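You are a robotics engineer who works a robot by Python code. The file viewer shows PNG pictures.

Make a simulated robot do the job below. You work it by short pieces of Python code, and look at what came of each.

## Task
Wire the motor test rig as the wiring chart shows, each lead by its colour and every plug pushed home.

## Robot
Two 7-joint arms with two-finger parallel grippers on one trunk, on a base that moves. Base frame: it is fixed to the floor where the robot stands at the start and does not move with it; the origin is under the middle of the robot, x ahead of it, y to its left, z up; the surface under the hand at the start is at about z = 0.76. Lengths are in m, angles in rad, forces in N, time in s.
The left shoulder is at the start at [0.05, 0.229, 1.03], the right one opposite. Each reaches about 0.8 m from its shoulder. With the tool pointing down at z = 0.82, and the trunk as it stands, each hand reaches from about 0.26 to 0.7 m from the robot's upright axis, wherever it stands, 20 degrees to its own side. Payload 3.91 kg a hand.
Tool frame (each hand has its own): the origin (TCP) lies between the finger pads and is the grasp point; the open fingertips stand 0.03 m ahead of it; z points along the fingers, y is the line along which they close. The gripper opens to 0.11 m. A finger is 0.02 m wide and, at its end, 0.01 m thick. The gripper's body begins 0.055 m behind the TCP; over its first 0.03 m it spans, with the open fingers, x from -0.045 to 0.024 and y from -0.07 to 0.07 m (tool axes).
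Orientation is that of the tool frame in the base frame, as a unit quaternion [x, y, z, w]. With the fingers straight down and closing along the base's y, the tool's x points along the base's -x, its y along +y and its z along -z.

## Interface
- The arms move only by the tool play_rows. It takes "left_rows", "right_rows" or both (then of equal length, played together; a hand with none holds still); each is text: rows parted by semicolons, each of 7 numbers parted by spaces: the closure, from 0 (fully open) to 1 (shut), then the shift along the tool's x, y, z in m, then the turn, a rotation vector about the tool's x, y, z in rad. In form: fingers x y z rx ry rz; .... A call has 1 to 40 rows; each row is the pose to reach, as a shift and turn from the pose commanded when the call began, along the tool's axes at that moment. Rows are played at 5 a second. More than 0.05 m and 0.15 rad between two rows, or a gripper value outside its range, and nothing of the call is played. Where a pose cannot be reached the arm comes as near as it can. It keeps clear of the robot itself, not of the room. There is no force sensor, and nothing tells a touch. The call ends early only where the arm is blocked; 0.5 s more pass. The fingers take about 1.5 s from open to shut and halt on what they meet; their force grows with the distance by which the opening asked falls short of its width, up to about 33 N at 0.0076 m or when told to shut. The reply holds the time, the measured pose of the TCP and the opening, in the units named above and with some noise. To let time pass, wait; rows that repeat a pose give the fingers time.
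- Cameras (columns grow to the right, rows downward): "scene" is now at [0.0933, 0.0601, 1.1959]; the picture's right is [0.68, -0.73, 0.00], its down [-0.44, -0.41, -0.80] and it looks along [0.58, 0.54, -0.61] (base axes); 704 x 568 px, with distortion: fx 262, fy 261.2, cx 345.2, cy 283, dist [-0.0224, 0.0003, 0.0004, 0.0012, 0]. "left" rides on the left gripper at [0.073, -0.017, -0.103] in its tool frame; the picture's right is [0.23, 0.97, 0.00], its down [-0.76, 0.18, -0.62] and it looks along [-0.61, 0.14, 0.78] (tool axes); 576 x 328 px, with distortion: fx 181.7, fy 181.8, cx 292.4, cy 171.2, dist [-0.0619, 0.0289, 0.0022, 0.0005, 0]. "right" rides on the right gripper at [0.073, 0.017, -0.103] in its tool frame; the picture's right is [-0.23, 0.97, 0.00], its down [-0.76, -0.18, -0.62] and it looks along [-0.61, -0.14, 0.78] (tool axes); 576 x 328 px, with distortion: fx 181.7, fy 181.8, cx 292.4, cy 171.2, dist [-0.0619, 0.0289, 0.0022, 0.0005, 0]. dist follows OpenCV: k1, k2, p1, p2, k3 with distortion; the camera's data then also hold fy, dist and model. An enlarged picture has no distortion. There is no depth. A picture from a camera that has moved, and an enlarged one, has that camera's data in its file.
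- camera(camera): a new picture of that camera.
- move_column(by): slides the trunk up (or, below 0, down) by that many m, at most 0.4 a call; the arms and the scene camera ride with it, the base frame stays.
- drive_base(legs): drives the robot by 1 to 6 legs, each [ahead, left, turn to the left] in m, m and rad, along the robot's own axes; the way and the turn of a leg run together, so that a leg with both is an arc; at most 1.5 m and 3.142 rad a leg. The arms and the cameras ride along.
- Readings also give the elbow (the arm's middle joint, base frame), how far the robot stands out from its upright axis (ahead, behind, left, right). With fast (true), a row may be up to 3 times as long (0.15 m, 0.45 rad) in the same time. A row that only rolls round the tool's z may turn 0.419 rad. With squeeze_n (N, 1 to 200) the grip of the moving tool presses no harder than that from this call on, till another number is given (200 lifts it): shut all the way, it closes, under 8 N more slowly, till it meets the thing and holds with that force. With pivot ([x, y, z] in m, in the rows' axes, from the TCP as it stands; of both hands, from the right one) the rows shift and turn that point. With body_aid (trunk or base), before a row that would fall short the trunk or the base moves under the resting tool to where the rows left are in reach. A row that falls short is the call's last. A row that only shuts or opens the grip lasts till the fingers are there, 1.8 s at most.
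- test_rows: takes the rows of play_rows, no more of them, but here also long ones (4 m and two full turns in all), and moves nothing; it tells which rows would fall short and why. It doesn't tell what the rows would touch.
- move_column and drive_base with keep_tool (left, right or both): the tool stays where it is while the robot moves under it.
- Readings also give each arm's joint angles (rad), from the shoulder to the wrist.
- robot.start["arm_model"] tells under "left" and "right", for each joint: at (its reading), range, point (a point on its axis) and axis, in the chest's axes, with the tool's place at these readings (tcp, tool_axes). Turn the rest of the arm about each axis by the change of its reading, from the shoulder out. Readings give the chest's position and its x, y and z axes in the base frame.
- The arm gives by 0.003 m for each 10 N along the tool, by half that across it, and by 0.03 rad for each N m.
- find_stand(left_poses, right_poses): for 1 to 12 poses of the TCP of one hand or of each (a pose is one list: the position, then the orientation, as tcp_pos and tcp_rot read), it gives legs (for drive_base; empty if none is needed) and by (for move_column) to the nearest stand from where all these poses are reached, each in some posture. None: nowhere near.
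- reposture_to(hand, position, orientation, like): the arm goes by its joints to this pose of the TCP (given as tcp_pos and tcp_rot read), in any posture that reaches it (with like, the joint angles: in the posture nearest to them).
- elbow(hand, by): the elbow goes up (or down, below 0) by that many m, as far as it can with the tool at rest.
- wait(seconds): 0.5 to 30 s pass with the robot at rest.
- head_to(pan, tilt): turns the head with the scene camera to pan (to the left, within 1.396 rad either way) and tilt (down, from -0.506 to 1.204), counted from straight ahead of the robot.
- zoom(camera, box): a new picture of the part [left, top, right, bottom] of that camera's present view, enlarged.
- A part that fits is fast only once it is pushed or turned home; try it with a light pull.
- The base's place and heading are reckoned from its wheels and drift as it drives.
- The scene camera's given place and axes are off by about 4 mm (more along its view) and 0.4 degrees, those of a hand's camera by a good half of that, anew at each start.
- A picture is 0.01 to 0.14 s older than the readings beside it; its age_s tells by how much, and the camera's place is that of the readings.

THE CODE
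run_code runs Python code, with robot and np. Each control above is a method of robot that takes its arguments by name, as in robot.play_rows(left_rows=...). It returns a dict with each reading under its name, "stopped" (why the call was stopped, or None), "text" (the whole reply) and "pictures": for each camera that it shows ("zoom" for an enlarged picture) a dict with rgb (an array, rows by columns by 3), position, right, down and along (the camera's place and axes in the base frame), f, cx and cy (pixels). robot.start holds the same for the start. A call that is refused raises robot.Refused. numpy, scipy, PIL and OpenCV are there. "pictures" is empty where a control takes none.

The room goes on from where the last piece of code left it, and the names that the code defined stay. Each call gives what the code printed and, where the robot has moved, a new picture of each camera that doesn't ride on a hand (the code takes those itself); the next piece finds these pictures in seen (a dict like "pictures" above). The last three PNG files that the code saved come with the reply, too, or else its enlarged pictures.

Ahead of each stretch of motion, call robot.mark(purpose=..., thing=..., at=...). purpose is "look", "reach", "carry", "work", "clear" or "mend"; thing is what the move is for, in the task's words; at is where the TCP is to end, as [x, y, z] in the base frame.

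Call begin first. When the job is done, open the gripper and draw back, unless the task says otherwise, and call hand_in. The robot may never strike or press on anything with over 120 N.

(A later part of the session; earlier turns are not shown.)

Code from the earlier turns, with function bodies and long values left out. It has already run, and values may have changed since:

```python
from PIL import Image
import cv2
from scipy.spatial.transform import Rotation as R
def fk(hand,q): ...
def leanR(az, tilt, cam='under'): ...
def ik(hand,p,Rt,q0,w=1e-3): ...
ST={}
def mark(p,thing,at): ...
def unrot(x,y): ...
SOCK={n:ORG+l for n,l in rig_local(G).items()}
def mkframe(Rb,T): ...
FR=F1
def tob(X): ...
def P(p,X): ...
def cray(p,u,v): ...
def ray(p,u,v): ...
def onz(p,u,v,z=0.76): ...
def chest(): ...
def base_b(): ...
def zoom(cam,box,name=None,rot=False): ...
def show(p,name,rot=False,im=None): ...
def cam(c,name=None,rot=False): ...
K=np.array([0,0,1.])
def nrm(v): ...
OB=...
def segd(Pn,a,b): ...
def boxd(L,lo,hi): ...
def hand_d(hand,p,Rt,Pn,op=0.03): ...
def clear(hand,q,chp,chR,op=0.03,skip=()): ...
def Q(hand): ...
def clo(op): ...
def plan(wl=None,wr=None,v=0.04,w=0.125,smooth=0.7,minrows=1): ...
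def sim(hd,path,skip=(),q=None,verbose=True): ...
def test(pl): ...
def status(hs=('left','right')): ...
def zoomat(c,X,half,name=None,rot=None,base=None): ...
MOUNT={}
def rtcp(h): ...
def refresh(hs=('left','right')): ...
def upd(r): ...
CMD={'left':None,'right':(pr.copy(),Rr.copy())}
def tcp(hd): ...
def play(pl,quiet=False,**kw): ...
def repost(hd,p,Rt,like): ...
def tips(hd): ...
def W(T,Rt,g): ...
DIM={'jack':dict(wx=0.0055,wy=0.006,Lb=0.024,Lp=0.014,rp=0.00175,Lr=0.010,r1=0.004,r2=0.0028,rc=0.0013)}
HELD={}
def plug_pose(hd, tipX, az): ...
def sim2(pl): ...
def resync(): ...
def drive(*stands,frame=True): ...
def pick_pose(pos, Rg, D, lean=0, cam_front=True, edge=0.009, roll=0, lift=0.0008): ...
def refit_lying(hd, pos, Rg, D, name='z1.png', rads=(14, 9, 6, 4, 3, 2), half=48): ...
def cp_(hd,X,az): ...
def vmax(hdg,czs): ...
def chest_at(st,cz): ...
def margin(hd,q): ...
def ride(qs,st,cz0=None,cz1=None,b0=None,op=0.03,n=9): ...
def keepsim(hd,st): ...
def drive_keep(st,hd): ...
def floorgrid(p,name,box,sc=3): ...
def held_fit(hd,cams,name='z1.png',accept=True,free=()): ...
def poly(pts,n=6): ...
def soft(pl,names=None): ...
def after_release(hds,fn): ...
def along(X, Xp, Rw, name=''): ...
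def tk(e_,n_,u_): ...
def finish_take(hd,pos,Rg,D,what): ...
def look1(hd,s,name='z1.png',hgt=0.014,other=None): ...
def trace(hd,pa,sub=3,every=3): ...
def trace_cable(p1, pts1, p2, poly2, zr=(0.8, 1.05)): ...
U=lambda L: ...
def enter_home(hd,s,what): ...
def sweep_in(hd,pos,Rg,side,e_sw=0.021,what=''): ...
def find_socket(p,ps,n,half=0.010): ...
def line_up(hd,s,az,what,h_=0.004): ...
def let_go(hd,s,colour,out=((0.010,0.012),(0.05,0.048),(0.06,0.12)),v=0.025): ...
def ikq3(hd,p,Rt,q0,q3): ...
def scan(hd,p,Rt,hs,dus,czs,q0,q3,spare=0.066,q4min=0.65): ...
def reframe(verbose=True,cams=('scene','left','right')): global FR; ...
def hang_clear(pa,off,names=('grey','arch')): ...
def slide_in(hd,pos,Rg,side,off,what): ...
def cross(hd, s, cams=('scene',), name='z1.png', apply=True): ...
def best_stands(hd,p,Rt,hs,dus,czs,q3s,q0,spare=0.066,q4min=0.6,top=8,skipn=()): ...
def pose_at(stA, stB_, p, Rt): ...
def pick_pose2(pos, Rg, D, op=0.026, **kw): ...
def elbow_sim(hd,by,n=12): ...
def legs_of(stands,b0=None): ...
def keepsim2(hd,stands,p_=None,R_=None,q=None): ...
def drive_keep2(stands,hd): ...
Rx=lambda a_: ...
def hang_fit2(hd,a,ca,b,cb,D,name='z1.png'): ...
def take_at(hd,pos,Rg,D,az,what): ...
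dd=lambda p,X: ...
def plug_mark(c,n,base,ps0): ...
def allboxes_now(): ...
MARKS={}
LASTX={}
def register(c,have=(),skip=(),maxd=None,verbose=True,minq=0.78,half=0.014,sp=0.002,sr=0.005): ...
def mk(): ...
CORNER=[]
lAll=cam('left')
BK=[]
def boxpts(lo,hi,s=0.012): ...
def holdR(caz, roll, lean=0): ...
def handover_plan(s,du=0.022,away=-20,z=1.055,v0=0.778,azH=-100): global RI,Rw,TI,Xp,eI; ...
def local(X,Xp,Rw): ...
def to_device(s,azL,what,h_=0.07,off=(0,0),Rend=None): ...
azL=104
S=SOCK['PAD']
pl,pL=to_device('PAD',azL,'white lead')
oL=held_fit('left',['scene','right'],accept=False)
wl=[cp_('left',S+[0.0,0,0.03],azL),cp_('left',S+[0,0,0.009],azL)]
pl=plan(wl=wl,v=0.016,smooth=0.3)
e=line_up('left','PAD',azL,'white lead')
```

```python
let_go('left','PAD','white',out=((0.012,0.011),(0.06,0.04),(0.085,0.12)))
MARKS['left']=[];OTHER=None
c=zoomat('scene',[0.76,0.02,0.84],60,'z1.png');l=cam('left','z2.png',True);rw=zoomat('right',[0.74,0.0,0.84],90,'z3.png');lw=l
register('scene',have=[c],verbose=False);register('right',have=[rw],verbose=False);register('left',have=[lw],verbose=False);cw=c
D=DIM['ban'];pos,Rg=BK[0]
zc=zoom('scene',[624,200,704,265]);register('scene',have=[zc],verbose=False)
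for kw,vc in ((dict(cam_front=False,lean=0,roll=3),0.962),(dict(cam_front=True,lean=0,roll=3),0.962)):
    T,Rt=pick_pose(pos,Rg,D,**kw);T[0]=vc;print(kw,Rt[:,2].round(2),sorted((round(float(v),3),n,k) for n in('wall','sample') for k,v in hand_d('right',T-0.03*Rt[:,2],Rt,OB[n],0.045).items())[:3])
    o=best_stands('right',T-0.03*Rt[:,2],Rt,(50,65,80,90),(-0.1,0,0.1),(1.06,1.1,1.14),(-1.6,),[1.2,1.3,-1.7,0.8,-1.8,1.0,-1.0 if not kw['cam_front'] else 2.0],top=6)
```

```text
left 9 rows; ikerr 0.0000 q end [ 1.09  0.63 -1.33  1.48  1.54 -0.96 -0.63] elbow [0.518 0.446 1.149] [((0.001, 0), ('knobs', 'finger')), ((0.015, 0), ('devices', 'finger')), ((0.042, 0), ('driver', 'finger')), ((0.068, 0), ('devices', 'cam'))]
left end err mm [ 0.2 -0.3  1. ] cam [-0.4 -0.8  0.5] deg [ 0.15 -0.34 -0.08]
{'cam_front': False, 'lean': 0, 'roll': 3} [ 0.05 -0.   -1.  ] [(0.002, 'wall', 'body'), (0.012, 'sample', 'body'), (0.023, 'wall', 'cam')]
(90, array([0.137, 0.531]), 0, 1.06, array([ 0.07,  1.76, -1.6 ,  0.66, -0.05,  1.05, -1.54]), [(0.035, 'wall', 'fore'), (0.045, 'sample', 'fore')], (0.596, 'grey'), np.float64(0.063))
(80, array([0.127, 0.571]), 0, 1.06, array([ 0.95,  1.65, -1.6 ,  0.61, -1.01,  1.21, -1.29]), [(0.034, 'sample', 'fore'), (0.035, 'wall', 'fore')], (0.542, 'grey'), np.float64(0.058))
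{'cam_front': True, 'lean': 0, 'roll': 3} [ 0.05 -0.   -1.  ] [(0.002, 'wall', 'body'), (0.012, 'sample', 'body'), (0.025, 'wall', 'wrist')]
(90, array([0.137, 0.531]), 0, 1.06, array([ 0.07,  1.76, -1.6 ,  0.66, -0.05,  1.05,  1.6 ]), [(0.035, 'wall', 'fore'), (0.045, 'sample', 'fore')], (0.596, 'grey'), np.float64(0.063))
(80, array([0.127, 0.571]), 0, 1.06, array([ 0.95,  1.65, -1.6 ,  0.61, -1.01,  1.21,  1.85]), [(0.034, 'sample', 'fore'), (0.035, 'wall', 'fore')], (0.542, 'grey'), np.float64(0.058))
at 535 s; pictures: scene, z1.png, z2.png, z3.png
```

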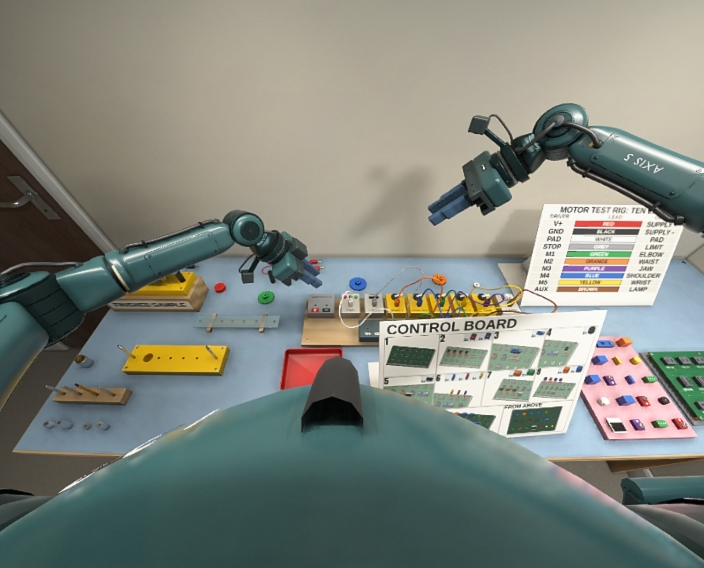

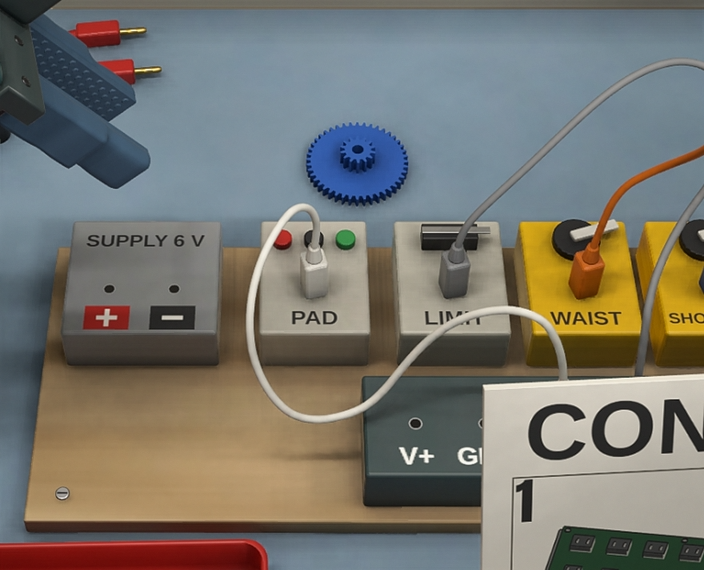

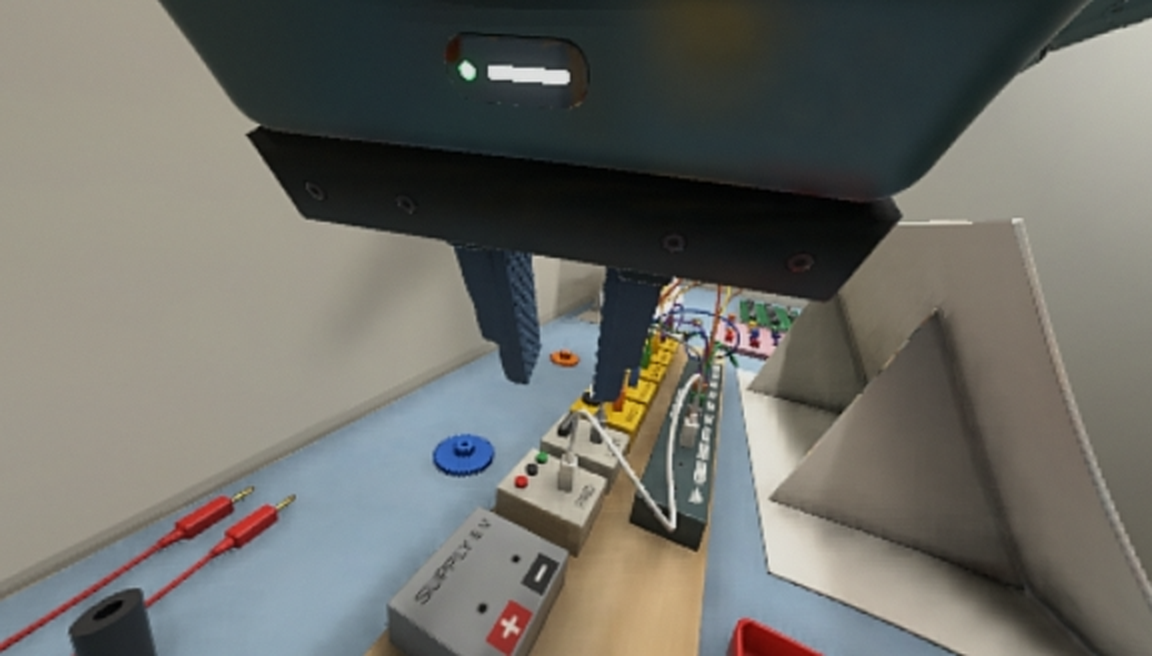

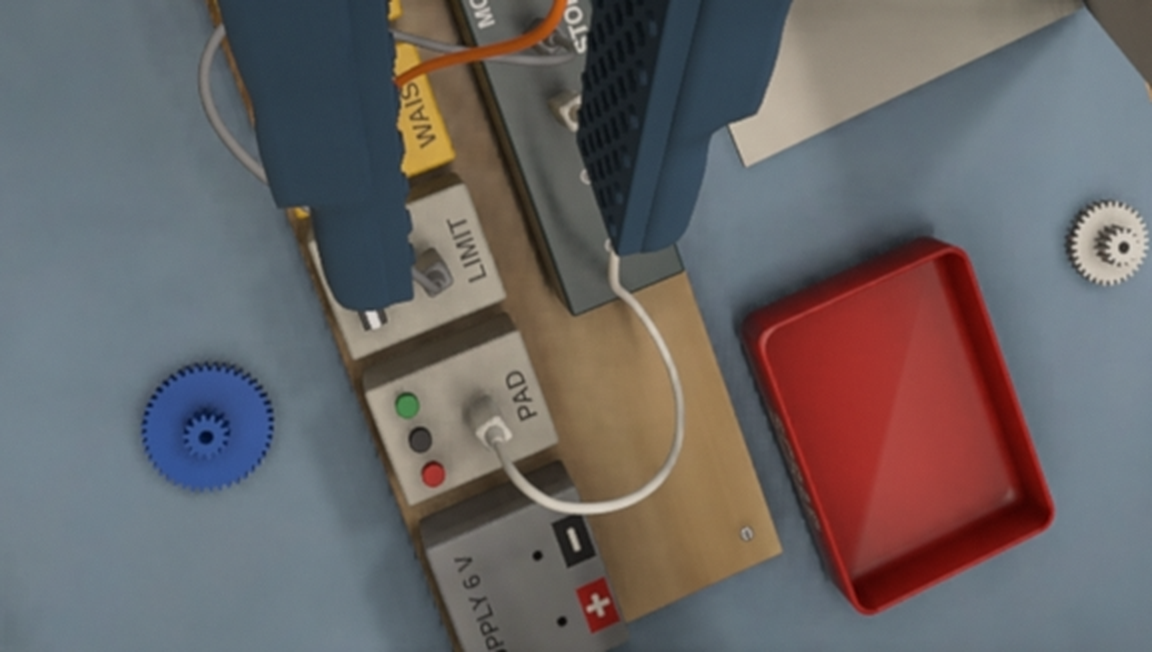

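```python
show(zc,'z1.png',False)
p_,R_=tcp('right');g=zoomat('scene',p_-0.06*R_[:,2],50);register('scene',have=[g],verbose=False);im=g['rgb'].copy()
for y_ in(-0.07,-0.06,0.06,0.07):
    for x_ in(-0.024,0.024):
        q=P(g,p_+R_@[x_,y_,-0.055]);cv2.circle(im,(int(q[0]),int(q[1])),2,(255,255,0) if abs(y_)>0.065 else (255,0,255),-1)
Image.fromarray(im).save('z2.png')
cp,cR=tcp('right');g=cam('right');ps=(MOUNT['right'][0],MOUNT['right'][1])
for x in((247,210),(893,133),(317,297),(838,217)):
    d_=ps[1]@cray(g,*unrot(*x));t_=(-0.055-ps[0][2])/d_[2];t2=(0.024-ps[0][0])/d_[0];print((ps[0]+t_*d_).round(4),(ps[0]+t2*d_).round(4))
```

```text
[-0.0096  0.0758 -0.055 ] [ 0.024   0.0533 -0.0746]
[-0.0082 -0.1003 -0.055 ] [ 0.024  -0.0535 -0.0741]
[ 0.0226  0.0543 -0.055 ] [ 0.024   0.0534 -0.0563]
[ 0.0235 -0.0554 -0.055 ] [ 0.024  -0.0546 -0.0555]
at 535 s; pictures: z1.png, z2.png
```

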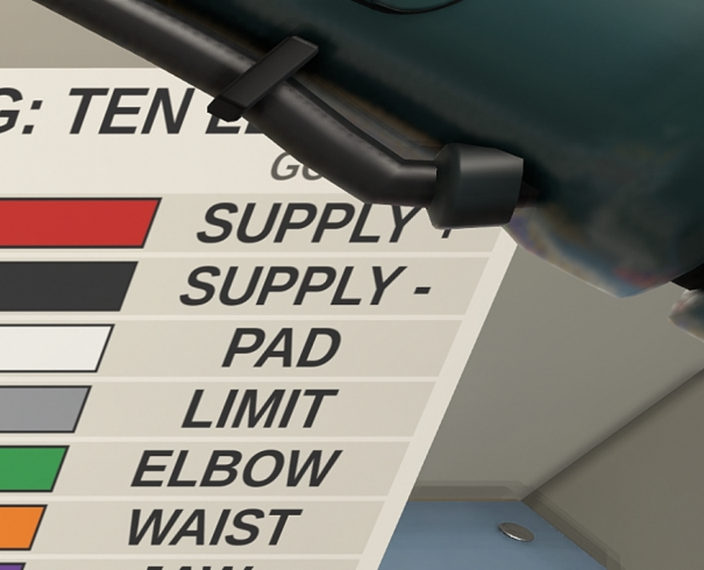

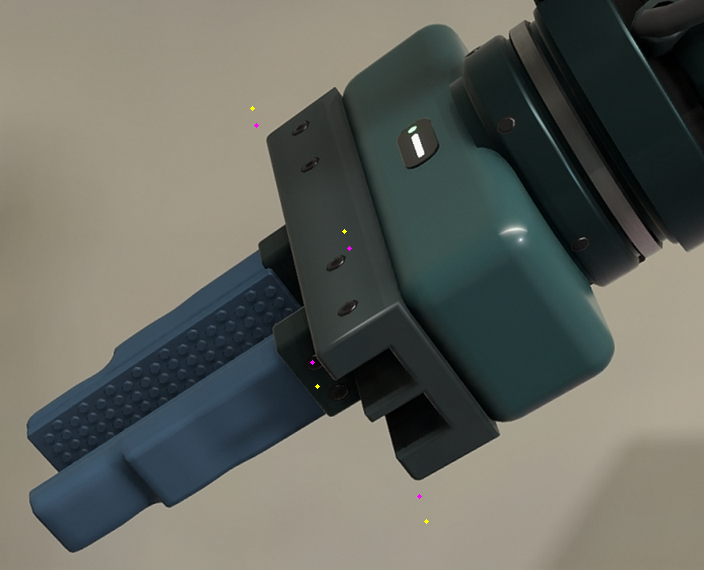

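```python
def vline(p,uv):
    o_,d_=ray(p,*uv);return o_[:2],nrm(d_[:2])
o1,d1=vline(CORNER[0],(480,291));o2,d2=vline(zc,(620,428));t_=np.linalg.solve(np.c_[d1,-d2],o2-o1);print('corner',o1+t_[0]*d1)
g=cam('right');im=cv2.resize(g['rgb'],None,fx=2,fy=2,interpolation=cv2.INTER_CUBIC)[::-1,::-1].copy();im=(255*(im/255.)**0.7).astype(np.uint8)
for v_ in (-0.6,-0.3,0,0.3):
    for u_ in (0.0,0.4,0.8,1.2,1.6):
        q=P(g,np.array([v_,u_,0.0]));x,y=int(2*(575.5-q[0])),int(2*(327.5-q[1]))
        if 0<x<1152 and 0<y<656: cv2.circle(im,(x,y),3,(255,255,0),-1);cv2.putText(im,'%.1f,%.1f'%(v_,u_),(x+4,y),0,0.4,(255,255,0),1)
Image.fromarray(im).save('z1.png');print(tob([0,0,0]),ST['stands out'])
im=cv2.resize(lAll['rgb'],None,fx=2,fy=2,interpolation=cv2.INTER_CUBIC)[::-1,::-1].copy();im=(255*(im/255.)**0.6).astype(np.uint8)
for v_ in (-0.9,-0.6,-0.3,0,0.3):
    for u_ in (-0.8,-0.4,0.0,0.4,0.8,1.2,1.6):
        q=P(lAll,np.array([v_,u_,0.0]));x,y=int(2*(575.5-q[0])),int(2*(327.5-q[1]))
        if 0<x<1152 and 0<y<656: cv2.circle(im,(x,y),3,(255,255,0),-1);cv2.putText(im,'%.1f,%.1f'%(v_,u_),(x+4,y),0,0.4,(255,255,0),1)
Image.fromarray(im).save('z2.png')
```

```text
corner [ 1.0372 -1.2166]
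[-0.003  -0.0039  0.    ] [0.595, 0.295, 0.466, 0.523]
at 535 s; pictures: z1.png, z2.png
```

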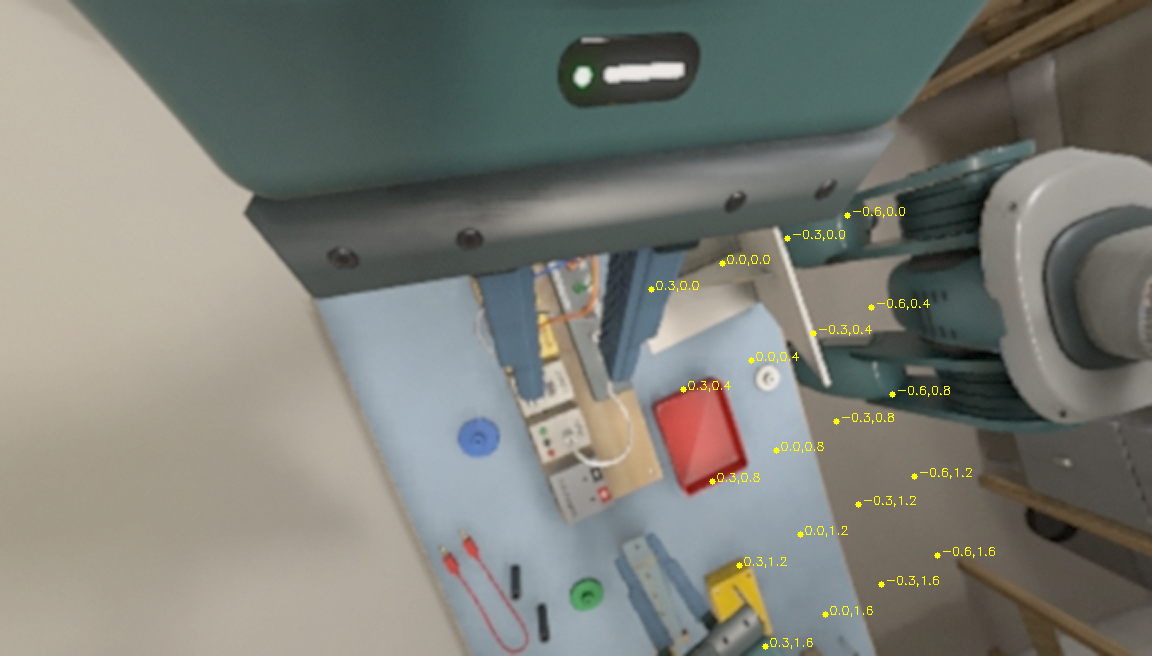

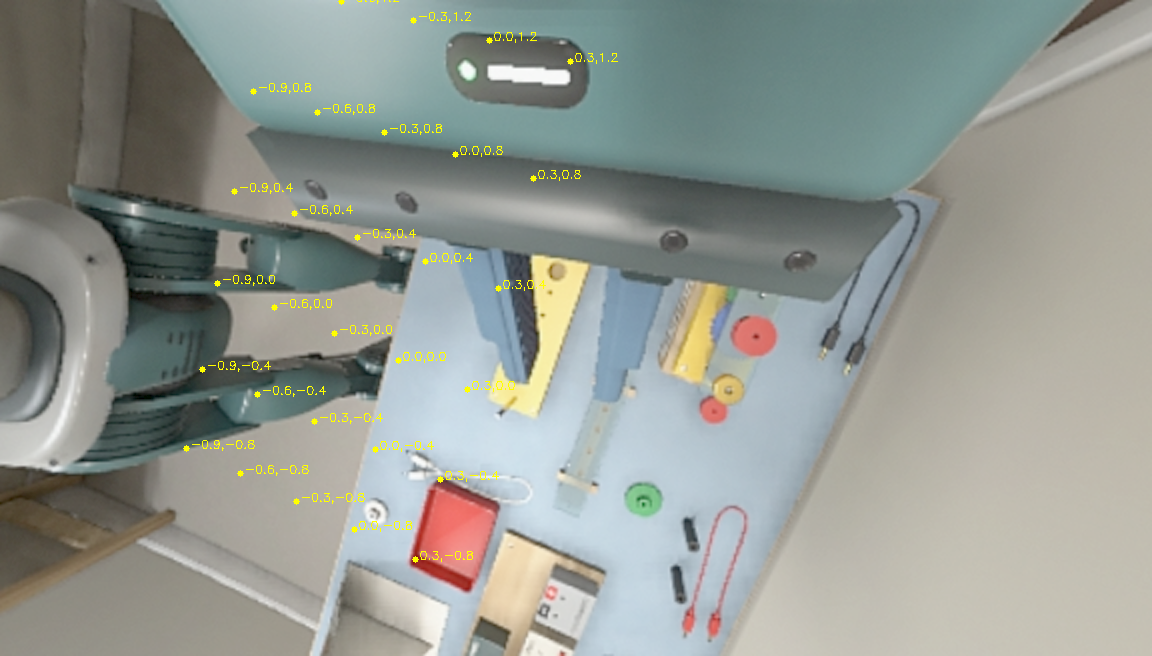

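```python
def hand_d(hand,p,Rt,Pn,op=0.03):
    L=(Pn-p)@Rt;s=1 if hand=='right' else -1;hy=max(0.058,op/2+0.016)
    return dict(finger=np.minimum(boxd(L,[-.01,-op/2-.01,-.005],[.01,op/2+.01,.03]),boxd(L,[-.014,-op/2-.02,-.055],[.014,op/2+.02,-.005])).min(),
      body=np.minimum(boxd(L,[-.045,-hy,-.085],[.024,hy,-.055]),boxd(L,[-.045,-.06,-.125],[.035,.06,-.085])).min(),
      cam=(np.linalg.norm(L-np.array([0.084,0.02*s,-0.117]),axis=1)-0.032).min(),
      wrist=(segd(L,np.array([0,0,-0.13]),np.array([0,0,-0.19]))-0.052).min())
w_=OB['wall'];print(w_.min(0),w_.max(0));OB['wall'][:,0]=1.036
pos,Rg=BK[0];kwK=dict(cam_front=False,lean=0,roll=7,lift=0.0003)
T,Rt=pick_pose2(pos,Rg,D,op=0.024,**kwK);T=T-np.array([0.006,0,0]);print(T,Rt[:,2].round(2),sorted((round(float(v),3),n,k) for n in('wall','sample') for k,v in hand_d('right',T-0.03*Rt[:,2],Rt,OB[n],0.034).items())[:3])
o=best_stands('right',T-0.03*Rt[:,2],Rt,(70,80,90),(-0.08,-0.04,0,0.04),(1.06,1.09,1.12),(-1.7,),[0.95,1.65,-1.6,0.65,-1.3,1.2,-1.3],top=14,skipn=('wall',))
```

```text
[ 1.03 -0.8   0.77] [1.03 0.9  1.29]
[0.9708 0.5836 0.763 ] [ 0.12 -0.   -0.99] [(0.018, 'wall', 'body'), (0.026, 'sample', 'body'), (0.031, 'wall', 'cam')]
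(90, array([0.137, 0.531]), 0, 1.09, array([ 0.23,  1.72, -1.7 ,  0.68, -0.13,  0.92, -1.51]), [(0.046, 'sample', 'fore'), (0.101, 'sample', 'elb')], (0.596, 'grey'), np.float64(0.064))
(90, array([0.137, 0.531]), 0, 1.12, array([ 0.16,  1.63, -1.7 ,  0.6 , -0.04,  0.91, -1.55]), [(0.046, 'sample', 'fore'), (0.103, 'sample', 'elb')], (0.602, 'grey'), np.float64(0.064))
(90, array([0.137, 0.571]), 0.04, 1.09, array([-0.14,  1.7 , -1.7 ,  0.67,  0.33,  0.94, -1.74]), [(0.045, 'sample', 'fore'), (0.099, 'sample', 'elb')], (0.606, 'grey'), np.float64(0.064))
(90, array([0.137, 0.491]), -0.04, 1.09, array([ 0.57,  1.7 , -1.7 ,  0.67, -0.54,  0.96, -1.31]), [(0.044, 'sample', 'fore'), (0.094, 'sample', 'elb')], (0.561, 'grey'), np.float64(0.064))
(90, array([0.137, 0.531]), 0, 1.06, array([ 0.35,  1.8 , -1.7 ,  0.74, -0.27,  0.95, -1.46]), [(0.044, 'sample', 'fore'), (0.097, 'sample', 'elb')], (0.585, 'grey'), np.float64(0.063))
(90, array([0.137, 0.571]), 0.04, 1.06, array([-0.16,  1.78, -1.7 ,  0.72,  0.36,  0.96, -1.76]), [(0.043, 'sample', 'fore'), (0.096, 'sample', 'elb')], (0.606, 'grey'), np.float64(0.063))
(90, array([0.137, 0.451]), -0.08, 1.09, array([ 0.81,  1.64, -1.7 ,  0.61, -0.81,  1.04, -1.18]), [(0.041, 'sample', 'fore'), (0.086, 'sample', 'elb')], (0.535, 'grey'), np.float64(0.064))
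(80, array([0.127, 0.611]), 0.04, 1.09, array([ 0.7 ,  1.66, -1.7 ,  0.62, -0.66,  1.01, -1.43]), [(0.04, 'sample', 'fore'), (0.088, 'sample', 'elb')], (0.577, 'grey'), np.float64(0.057))
(90, array([0.137, 0.491]), -0.04, 1.06, array([ 0.77,  1.78, -1.7 ,  0.72, -0.77,  1.03, -1.23]), [(0.04, 'sample', 'fore'), (0.086, 'sample', 'elb')], (0.542, 'grey'), np.float64(0.063))
(80, array([0.127, 0.571]), 0, 1.09, array([ 0.91,  1.63, -1.7 ,  0.64, -0.91,  1.05, -1.29]), [(0.039, 'sample', 'fore'), (0.082, 'sample', 'elb')], (0.552, 'grey'), np.float64(0.057))
(80, array([0.127, 0.531]), -0.04, 1.09, array([ 1.04,  1.57, -1.7 ,  0.62, -1.06,  1.09, -1.2 ]), [(0.036, 'sample', 'fore'), (0.078, 'sample', 'elb')], (0.533, 'grey'), np.float64(0.057))
(80, array([0.127, 0.611]), 0.04, 1.06, array([ 0.92,  1.74, -1.7 ,  0.68, -0.89,  1.08, -1.35]), [(0.036, 'sample', 'fore'), (0.077, 'sample', 'elb')], (0.558, 'grey'), np.float64(0.058))
(90, array([0.137, 0.451]), -0.08, 1.06, array([ 1.02,  1.71, -1.7 ,  0.68, -1.02,  1.12, -1.12]), [(0.035, 'sample', 'fore'), (0.077, 'sample', 'elb')], (0.513, 'grey'), np.float64(0.063))
(80, array([0.127, 0.571]), 0, 1.06, array([ 1.11,  1.69, -1.7 ,  0.69, -1.11,  1.14, -1.23]), [(0.033, 'sample', 'fore'), (0.071, 'sample', 'elb')], (0.534, 'grey'), np.float64(0.058))
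at 535 s; pictures: none, as the robot has not moved
```

```python
stK=(0.137,0.505,np.radians(90));stM=(0.155,0.43,np.radians(35))
pE=W([0.82,0.545,1.09],Rt,0)[0];pP,RP=pose_at(base_b(),stM,pE,Rt);print((pP+0.03*RP[:,2]).round(3))
wr=[(pP,RP,clo(0.034))];wl=[W([0.72,0.20,1.05],leanR(100,35),clo(0.034))]
pl=plan(wl=wl,wr=wr,v=0.04,w=0.14);qs=sim2(pl);test(pl)
ride({'left':qs['left'][-1],'right':qs['right'][-1]},stM,n=12)
q=qs['right'][-1]
for s_ in legs_of([stK],stM)[1]:
    chp,chR=chest_at(s_,1.27);q,e=ik('right',chR.T@(pE-chp),chR.T@Rt,q);print(s_.round(3),q.round(2),round(e,4),clear('right',q,chp,chR)[0],(chR@fk('right',q)[2][3]+chp).round(2),round(vmax(s_[2],[1.27])-s_[0],3))
```

```text
[ 0.844 -0.235  1.09 ]
left 9 rows; ikerr 0.0000 q end [ 1.22  0.95 -1.23  1.77  1.76 -1.17 -0.68] elbow [0.471 0.52  1.207] [((0.134, 0), ('devices', 'finger')), ((0.142, 0), ('knobs', 'finger')), ((0.166, 0), ('tray', 'finger')), ((0.172, 0), ('driver', 'finger'))]
right 9 rows; ikerr 0.0000 q end [ 1.73  0.61 -1.74  1.1  -1.53  1.51 -0.47] elbow [ 0.547 -0.34   1.307] [((0.11, 8), ('wall', 'cam')), ((0.135, 8), ('wall', 'body')), ((0.156, 8), ('wall', 'wrist')), ((0.157, 8), ('wall', 'finger'))]
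hands apart (0.248, 0, 'left', 'body') grip distance [0.31 0.32 0.33 0.36 0.38 0.4  0.43 0.45 0.46] max 0.459
test: every row is in reach
left ride [((0.181, 4), ('sample', 'finger')), ((0.198, 6), ('post2', 'finger')), ((0.2, 3), ('post1', 'finger'))]
right ride [((0.079, 4), ('wall', 'cam')), ((0.088, 5), ('wall', 'body')), ((0.109, 5), ('wall', 'wrist'))]
legs spare 0.042
[0.157 0.446 0.803] [ 1.78  1.02 -1.76  1.42 -1.57  1.53 -0.37] 0.0 (0.157, 'sample', 'finger') [0.66 0.27 1.3 ] 0.053
[0.157 0.462 0.995] [ 1.83  1.41 -1.75  1.63 -1.64  1.61 -0.36] 0.0 (0.157, 'sample', 'finger') [0.67 0.27 1.28] 0.04
[0.153 0.477 1.187] [ 1.85  1.79 -1.67  1.74 -1.71  1.7  -0.43] 0.0 (0.157, 'sample', 'finger') [0.65 0.28 1.26] 0.038
[0.146 0.492 1.379] [ 1.83  2.13 -1.55  1.78 -1.76  1.76 -0.57] 0.0 (0.157, 'sample', 'finger') [0.62 0.31 1.23] 0.046
[0.137 0.505 1.571] [ 1.79  2.42 -1.44  1.72 -1.79  1.78 -0.74] 0.0 (0.157, 'sample', 'finger') [0.59 0.34 1.22] 0.066
at 535 s; pictures: scene
```

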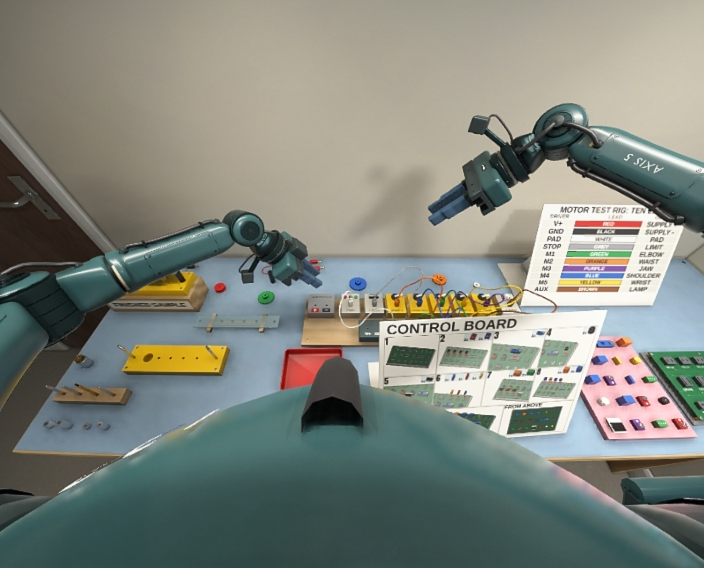

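```python
stM=(0.088,0.47,np.radians(40))
pE=W([0.80,0.585,1.09],Rt,0)[0];pP,RP=pose_at(base_b(),stM,pE,Rt);print((pP+0.03*RP[:,2]).round(3))
wr=[(pP,RP,clo(0.034))]
pl=plan(wl=wl,wr=wr,v=0.04,w=0.14);qs=sim2(pl);test(pl)
ride({'left':qs['left'][-1],'right':qs['right'][-1]},stM,n=12)
q=qs['right'][-1]
for s_ in legs_of([stK],stM)[1]:
    chp,chR=chest_at(s_,1.27);q,e=ik('right',chR.T@(pE-chp),chR.T@Rt,q);print(s_.round(3),q.round(2),round(e,4),clear('right',q,chp,chR)[0],(chR@fk('right',q)[2][3]+chp).round(2),round(vmax(s_[2],[1.27])-s_[0],3))
pH=T+K*0.26+np.array([-0.01,0,0])-0.03*Rt[:,2]
for q0 in([0.6,1.75,-1.5,0.8,-0.8,1.1,-1.2],[1.0,1.8,-1.7,0.8,-1.2,1.1,-1.1]):
    q1,e=ik('right',chR.T@(pH-chp),chR.T@Rt,np.array(q0));print(q1.round(2),e,(chR@fk('right',q1)[2][3]+chp).round(2),min(clear('right',q+(q1-q)*s_,chp,chR,0.034)[0] for s_ in np.linspace(0,1,12)))
```

```text
[ 0.853 -0.317  1.09 ]
left 9 rows; ikerr 0.0000 q end [ 1.22  0.95 -1.23  1.77  1.76 -1.17 -0.68] elbow [0.471 0.52  1.207] [((0.134, 0), ('devices', 'finger')), ((0.142, 0), ('knobs', 'finger')), ((0.166, 0), ('tray', 'finger')), ((0.172, 0), ('driver', 'finger'))]
right 9 rows; ikerr 0.0000 q end [ 1.72  0.67 -1.73  0.94 -1.54  1.51 -0.6 ] elbow [ 0.537 -0.357  1.302] [((0.096, 8), ('wall', 'cam')), ((0.126, 8), ('wall', 'body')), ((0.146, 8), ('wall', 'wrist')), ((0.15, 8), ('wall', 'finger'))]
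hands apart (0.251, 0, 'left', 'body') grip distance [0.31 0.33 0.36 0.39 0.42 0.46 0.5  0.53 0.54] max 0.540
test: every row is in reach
left ride [((0.192, 3), ('sample', 'finger')), ((0.2, 3), ('post1', 'finger')), ((0.2, 5), ('post2', 'finger'))]
right ride [((0.058, 4), ('wall', 'cam')), ((0.072, 4), ('wall', 'body')), ((0.093, 4), ('wall', 'wrist'))]
legs spare 0.056
[0.1   0.473 0.873] [ 1.77  1.05 -1.75  1.28 -1.58  1.54 -0.47] 0.0 (0.16, 'sample', 'finger') [0.62 0.33 1.3 ] 0.105
[0.111 0.479 1.047] [ 1.82  1.4  -1.74  1.51 -1.65  1.6  -0.42] 0.0 (0.16, 'sample', 'finger') [0.63 0.32 1.28] 0.083
[0.121 0.486 1.222] [ 1.84  1.74 -1.67  1.67 -1.71  1.69 -0.42] 0.0 (0.16, 'sample', 'finger') [0.63 0.32 1.26] 0.069
[0.13  0.495 1.396] [ 1.83  2.06 -1.57  1.77 -1.76  1.76 -0.49] 0.0 (0.16, 'sample', 'finger') [0.62 0.34 1.24] 0.063
[0.137 0.505 1.571] [ 1.8   2.36 -1.47  1.8  -1.78  1.79 -0.6 ] 0.0 (0.16, 'sample', 'finger') [0.6  0.36 1.22] 0.066
[ 0.64  1.93 -1.55  0.88 -0.77  1.06 -1.21] 2.469483678318089e-06 [0.66 0.5  1.34] (0.028, 'wall', 'body')
[ 1.05  1.94 -1.62  0.88 -1.12  1.18 -1.11] 1.2032150452096045e-06 [0.66 0.48 1.32] (0.028, 'wall', 'body')
at 535 s; pictures: scene
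```

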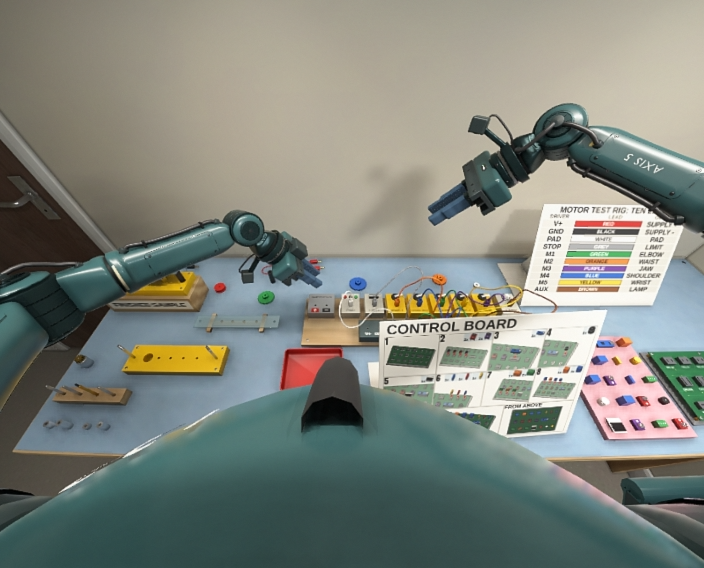

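```python
stM=(0.105,0.48,np.radians(42));st1=(0.15,0.24,np.radians(16))
pE=W([0.785,0.60,1.09],Rt,0)[0];pP,RP=pose_at(base_b(),stM,pE,Rt);print((pP+0.03*RP[:,2]).round(3))
pl=plan(wl=wl,wr=[(pP,RP,clo(0.034))],v=0.04,w=0.14);qs=sim2(pl);test(pl)
qq={'left':qs['left'][-1],'right':qs['right'][-1]}
ride(qq,st1,n=7);ride(qq,stM,b0=st1,n=7)
sp=min(vmax(s_[2],[1.27])-s_[0] for s_ in legs_of([st1,stM,stK])[1]);print(sp)
if sp>0.058:
    mark('reach','black lead',pP);play(pl)
    mark('reach','black lead',pE);r=drive(st1,stM);print(r.get('stopped'),base_b());status();keepsim2('right',[stK]);cam('right','z1.png',True)
```

```text
[ 0.819 -0.313  1.09 ]
left 9 rows; ikerr 0.0000 q end [ 1.22  0.95 -1.23  1.77  1.76 -1.17 -0.68] elbow [0.471 0.52  1.207] [((0.134, 0), ('devices', 'finger')), ((0.142, 0), ('knobs', 'finger')), ((0.166, 0), ('tray', 'finger')), ((0.172, 0), ('driver', 'finger'))]
right 9 rows; ikerr 0.0000 q end [ 1.74  0.8  -1.72  1.18 -1.56  1.53 -0.45] elbow [ 0.513 -0.387  1.302] [((0.127, 8), ('wall', 'cam')), ((0.16, 8), ('wall', 'body')), ((0.161, 0), ('chart', 'body')), ((0.177, 0), ('chart', 'finger'))]
hands apart (0.25, 0, 'left', 'body') grip distance [0.31 0.33 0.35 0.39 0.42 0.45 0.49 0.52 0.53] max 0.529
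test: every row is in reach
left ride [((0.198, 3), ('post1', 'finger')), ((0.209, 6), ('post2', 'finger')), ((0.21, 6), ('rods', 'finger'))]
right ride [((0.122, 1), ('wall', 'cam')), ((0.148, 3), ('wall', 'body')), ((0.169, 2), ('wall', 'wrist'))]
legs spare 0.07
left ride [((0.204, 1), ('rods', 'finger')), ((0.205, 1), ('post2', 'finger')), ((0.247, 0), ('sample', 'finger'))]
right ride [((0.144, 1), ('wall', 'cam')), ((0.149, 2), ('wall', 'body')), ((0.162, 5), ('sample', 'finger'))]
legs spare 0.102
0.06107861035222928
left end err mm [-0.6  0.2  1.7] cam [-1.2  0.7  1.5] deg [ 0.   -0.04  0.23]
right end err mm [2.1 1.1 2.6] cam [-0.9  1.   0.5] deg [-0.14 -0.18 -0.01]
left no sockets
right no sockets
reframe: only 2 sockets
None [0.1053 0.4765 0.723 ]
left tips [0.3733 0.9136 1.0518] open 0.0336 q [ 1.24  0.96 -1.24  1.77  1.76 -1.16 -0.67] elbow [-0.027  0.993  1.207] [(0.298, 'rods', 'finger'), (0.375, 'motor', 'finger')]
right tips [0.7851 0.5942 1.0914] open 0.0337 q [ 1.76  0.79 -1.76  1.18 -1.54  1.52 -0.45] elbow [0.603 0.337 1.308] [(0.162, 'sample', 'finger'), (0.204, 'wall', 'body')]
t 542.6 chest [0.1062 0.4808 1.2645]
[0.113 0.48  0.893] [ 1.82  1.12 -1.77  1.43 -1.58  1.56 -0.35] 0.0 (0.163, 'sample', 'finger') (0.354, 'rods', 'finger') 0.09
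[0.121 0.485 1.062] [ 1.86  1.45 -1.75  1.62 -1.65  1.64 -0.32] 0.0 (0.163, 'sample', 'finger') (0.416, 'rods', 'finger') 0.073
[0.127 0.49  1.232] [ 1.88  1.77 -1.68  1.76 -1.71  1.73 -0.35] 0.0 (0.163, 'sample', 'finger') (0.478, 'rods', 'finger') 0.063
[0.133 0.497 1.401] [ 1.87  2.07 -1.57  1.84 -1.76  1.81 -0.42] 0.0 (0.163, 'sample', 'finger') (0.541, 'rods', 'finger') 0.061
[0.137 0.505 1.571] [ 1.85  2.36 -1.46  1.86 -1.79  1.85 -0.53] 0.0 (0.163, 'sample', 'finger') (0.601, 'rods', 'finger') 0.066
at 543 s; pictures: scene, z1.png
```

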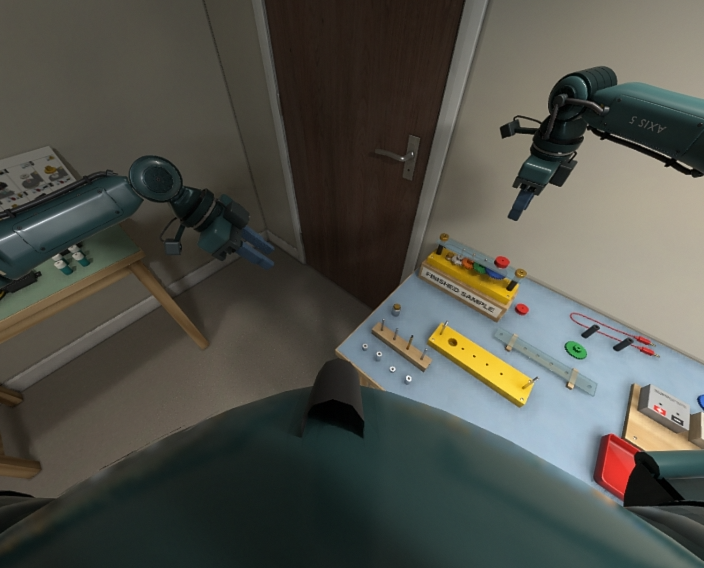

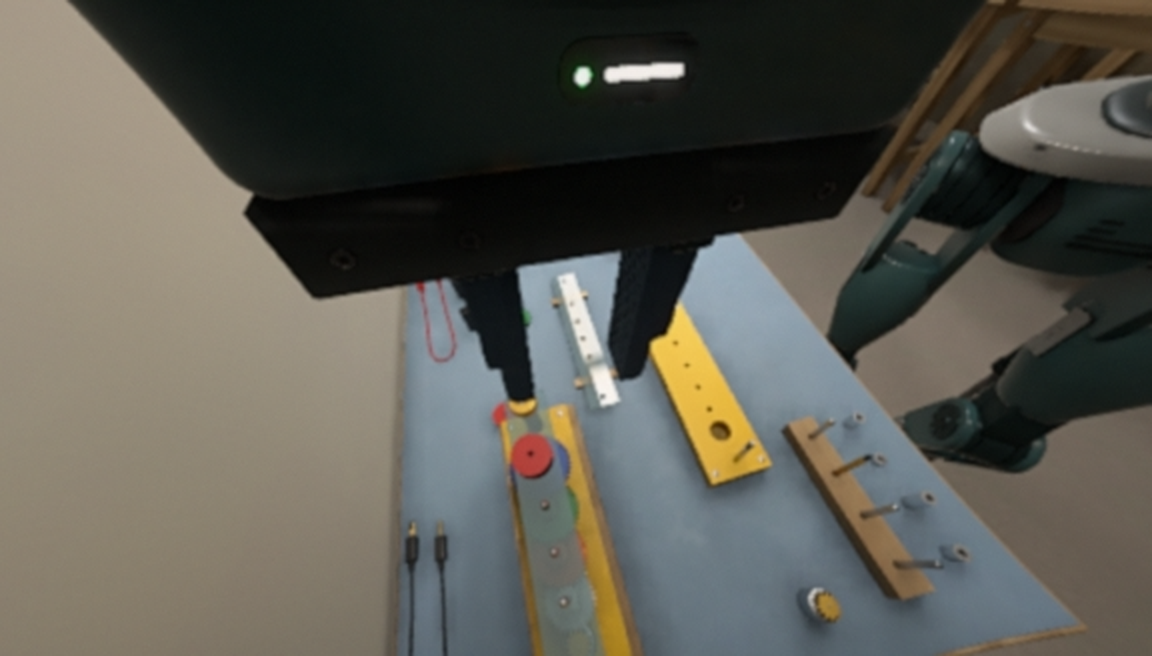

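```python
def shift_frame(t):
    global FR
    t=np.array([t[0],t[1],0.]);FR=mkframe(FR.R,FR.T+t)
    for hd in CMD: CMD[hd]=(CMD[hd][0]+t,CMD[hd][1])
    refresh()
def frame_by_plug(hd,known,D,name='z1.png'):
    p_,R_=refit_lying(hd,*known,D,name=name,rads=(24,16,9,6,4,3,2))
    if np.linalg.norm(p_-known[0])<0.015: shift_frame(known[0]-p_)
    print('base',base_b());return known[0].copy(),R_
pos,Rg=frame_by_plug('right',BK[0],D)
g=cam('right');print('front edge',[onz(g,*unrot(*x)).round(3) for x in((745,240),(1083,629))],'back',onz(g,*unrot(397,600)).round(3))
```

```text
moved mm [ 0.2 -6.  -0. ] dir [-0.022 -1.    -0.   ] support 0.84 height by size -5.5
base [0.1051 0.4825 0.723 ]
front edge [array([0.409, 0.273, 0.76 ]), array([0.421, 0.797, 0.76 ])] back [1.027 0.635 0.76 ]
at 543 s; pictures: z1.png
```

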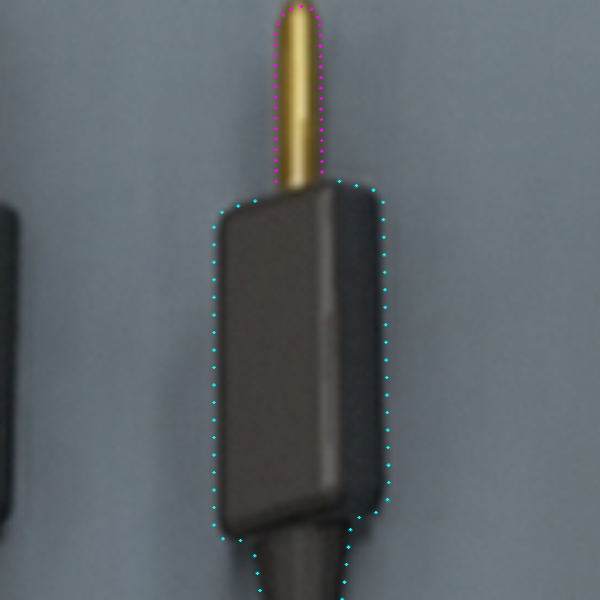

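```python
def turn_frame(deg,about):
    global FR
    Rz=R.from_euler('z',deg,degrees=True).as_matrix();c_=np.array([about[0],about[1],0.]);t=c_-Rz@c_
    FR=mkframe(Rz@FR.R,Rz@FR.T+t)
    for hd in CMD: CMD[hd]=(Rz@CMD[hd][0]+t,Rz@CMD[hd][1])
    refresh()
turn_frame(0.9,pos);print(base_b())
print([round(vmax(s_[2],[1.27])-s_[0],3) for s_ in legs_of([stK])[1]])
mark('reach','black lead',tcp('right')[0])
r=upd(robot.drive_base(legs=legs_of([stK])[0],keep_tool='right'));resync();print(r.get('stopped'))
pos,Rg=frame_by_plug('right',BK[0],D);status()
g=cam('right','z2.png',True)
```

```text
[0.1068 0.4688 0.7387]
[np.float64(0.087), np.float64(0.071), np.float64(0.062), np.float64(0.06), np.float64(0.066)]
None
moved mm [ 0.5 -7.6 -0. ] dir [-0.013 -1.    -0.   ] support 0.83 height by size -7.9
base [0.141  0.517  1.5587]
left tips [-0.0064  1.0042  1.0506] open 0.0336 q [ 1.24  0.96 -1.24  1.78  1.76 -1.17 -0.67] elbow [-0.328  0.759  1.206] [(0.599, 'rods', 'finger'), (0.637, 'rods', 'body')]
right tips [0.7847 0.5984 1.0919] open 0.0337 q [ 1.91  2.35 -1.47  1.87 -1.82  1.9  -0.56] elbow [0.598 0.371 1.197] [(0.165, 'sample', 'finger'), (0.204, 'wall', 'body')]
t 549.9 chest [0.1373 0.517  1.2652]
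at 550 s; pictures: scene, z1.png, z2.png
```

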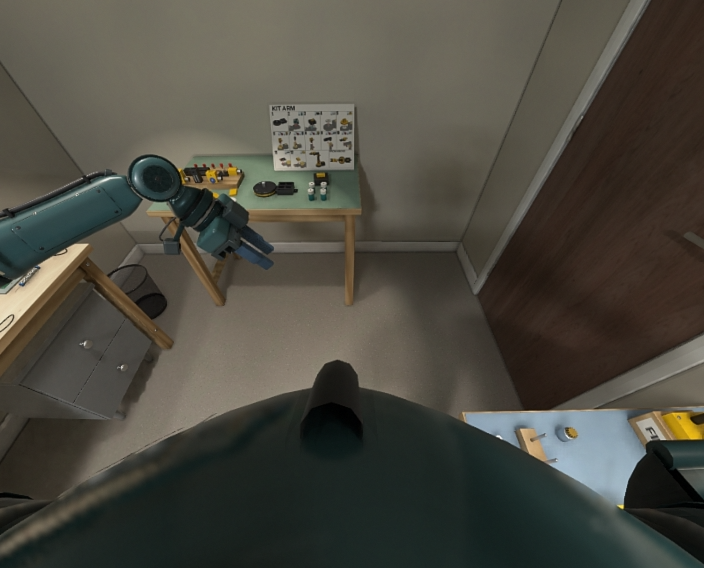

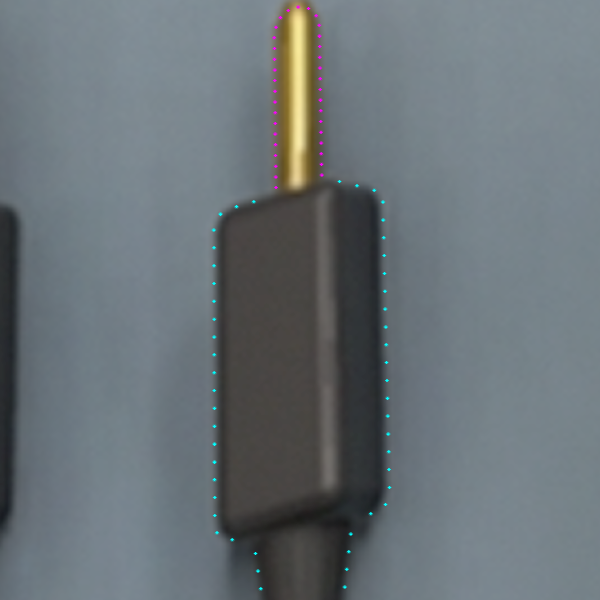

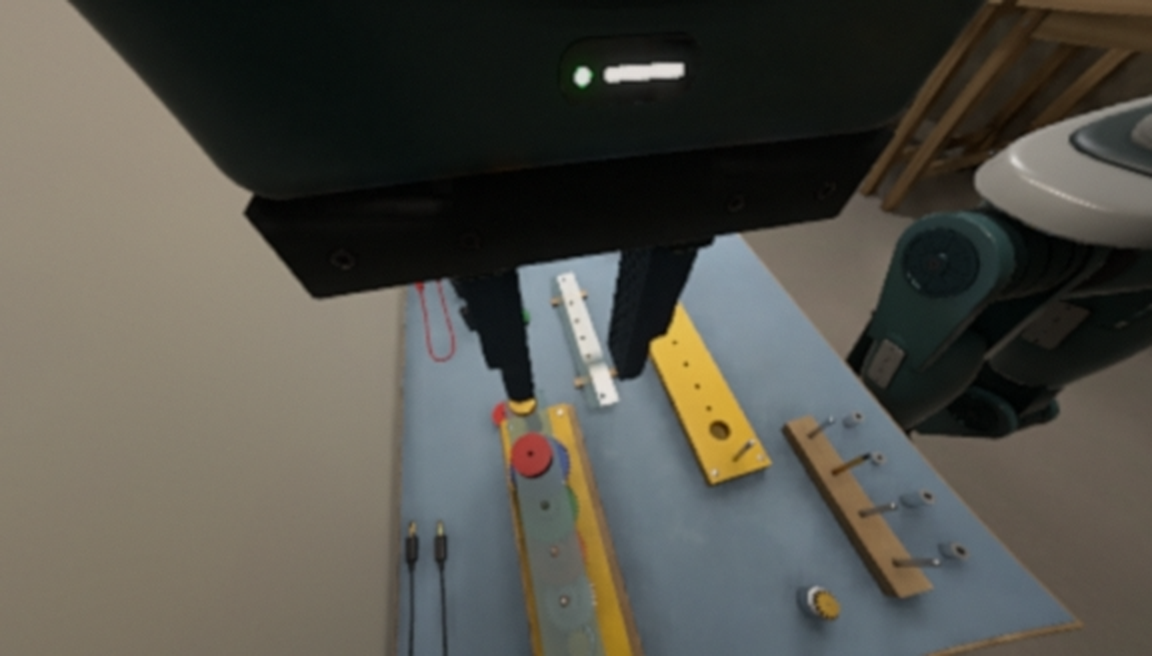

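```python
T,Rt=pick_pose2(pos,Rg,D,op=0.024,**kwK);T=T-np.array([0.005,0,0]);dzc=0.18
chp,chR=chest();pH=T+K*(dzc+0.05)+np.array([-0.012,0,0])-0.03*Rt[:,2]
q1,e=ik('right',chR.T@(pH-chp),chR.T@Rt,np.array([0.8,1.75,-1.6,0.8,-0.9,1.1,-1.2]));print(q1.round(2),e,(chR@fk('right',q1)[2][3]+chp).round(2))
q=Q('right');print([clear('right',q+(q1-q)*s_,chp,chR,0.034)[0] for s_ in np.linspace(0,1,7)])
ride({'right':q1,'left':Q('left')},base_b(),cz1=chp[2]-dzc,op=0.034,n=2)
chp2=chp-K*dzc;q2,e=ik('right',chR.T@(T-0.03*Rt[:,2]-chp2),chR.T@Rt,q1);print(q2.round(2),e,clear('right',q2,chp2,chR,0.034)[:4])
```

```text
[ 0.81  1.9  -1.66  0.88 -0.87  1.04 -1.18] 2.399271916458772e-06 [0.67 0.5  1.32]
[(0.165, 'sample', 'finger'), (0.145, 'sample', 'finger'), (0.125, 'sample', 'finger'), (0.106, 'sample', 'finger'), (0.088, 'sample', 'finger'), (0.063, 'wall', 'body'), (0.029, 'wall', 'body')]
right ride [((0.025, 4), ('wall', 'body')), ((0.03, 5), ('sample', 'body')), ((0.038, 2), ('wall', 'cam'))]
left ride [((0.557, 5), ('rods', 'finger')), ((0.571, 5), ('rods', 'body')), ((0.59, 5), ('rods', 'upper'))]
legs spare 0.059
[ 0.87  1.74 -1.89  0.69 -0.66  0.98 -1.3 ] 1.0171354112622686e-05 [(0.017, 'wall', 'body'), (0.027, 'sample', 'body'), (0.03, 'wall', 'cam'), (0.032, 'wall', 'finger')]
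at 550 s; pictures: none, as the robot has not moved
```

```python
mark('reach','black lead, first plug',pH);repost('right',pH,Rt,q1);print((rtcp('right')[0]-pH).round(4));status(['right'])
pos,Rg=frame_by_plug('right',BK[0],D);g=cam('right','z2.png',True)
ride({'right':Q('right')},base_b(),cz1=chest()[0][2]-dzc,op=0.034,n=2)
```

```text
[-0.0001 -0.0005 -0.0004]
right tips [0.9598 0.5836 0.993 ] open 0.0337 q [ 0.79  1.91 -1.65  0.89 -0.86  1.03 -1.18] elbow [0.668 0.502 1.322] [(0.029, 'wall', 'body'), (0.042, 'wall', 'cam')]
t 552.9 chest [0.1373 0.517  1.2651]
moved mm [ 0.4  0.4 -0. ] dir [-0.014 -1.     0.   ] support 0.84 height by size 0.2
base [0.1406 0.5167 1.5587]
right ride [((0.026, 0), ('wall', 'body')), ((0.029, 5), ('sample', 'body')), ((0.039, 0), ('wall', 'cam'))]
legs spare 0.06
at 553 s; pictures: scene, z1.png, z2.png
```

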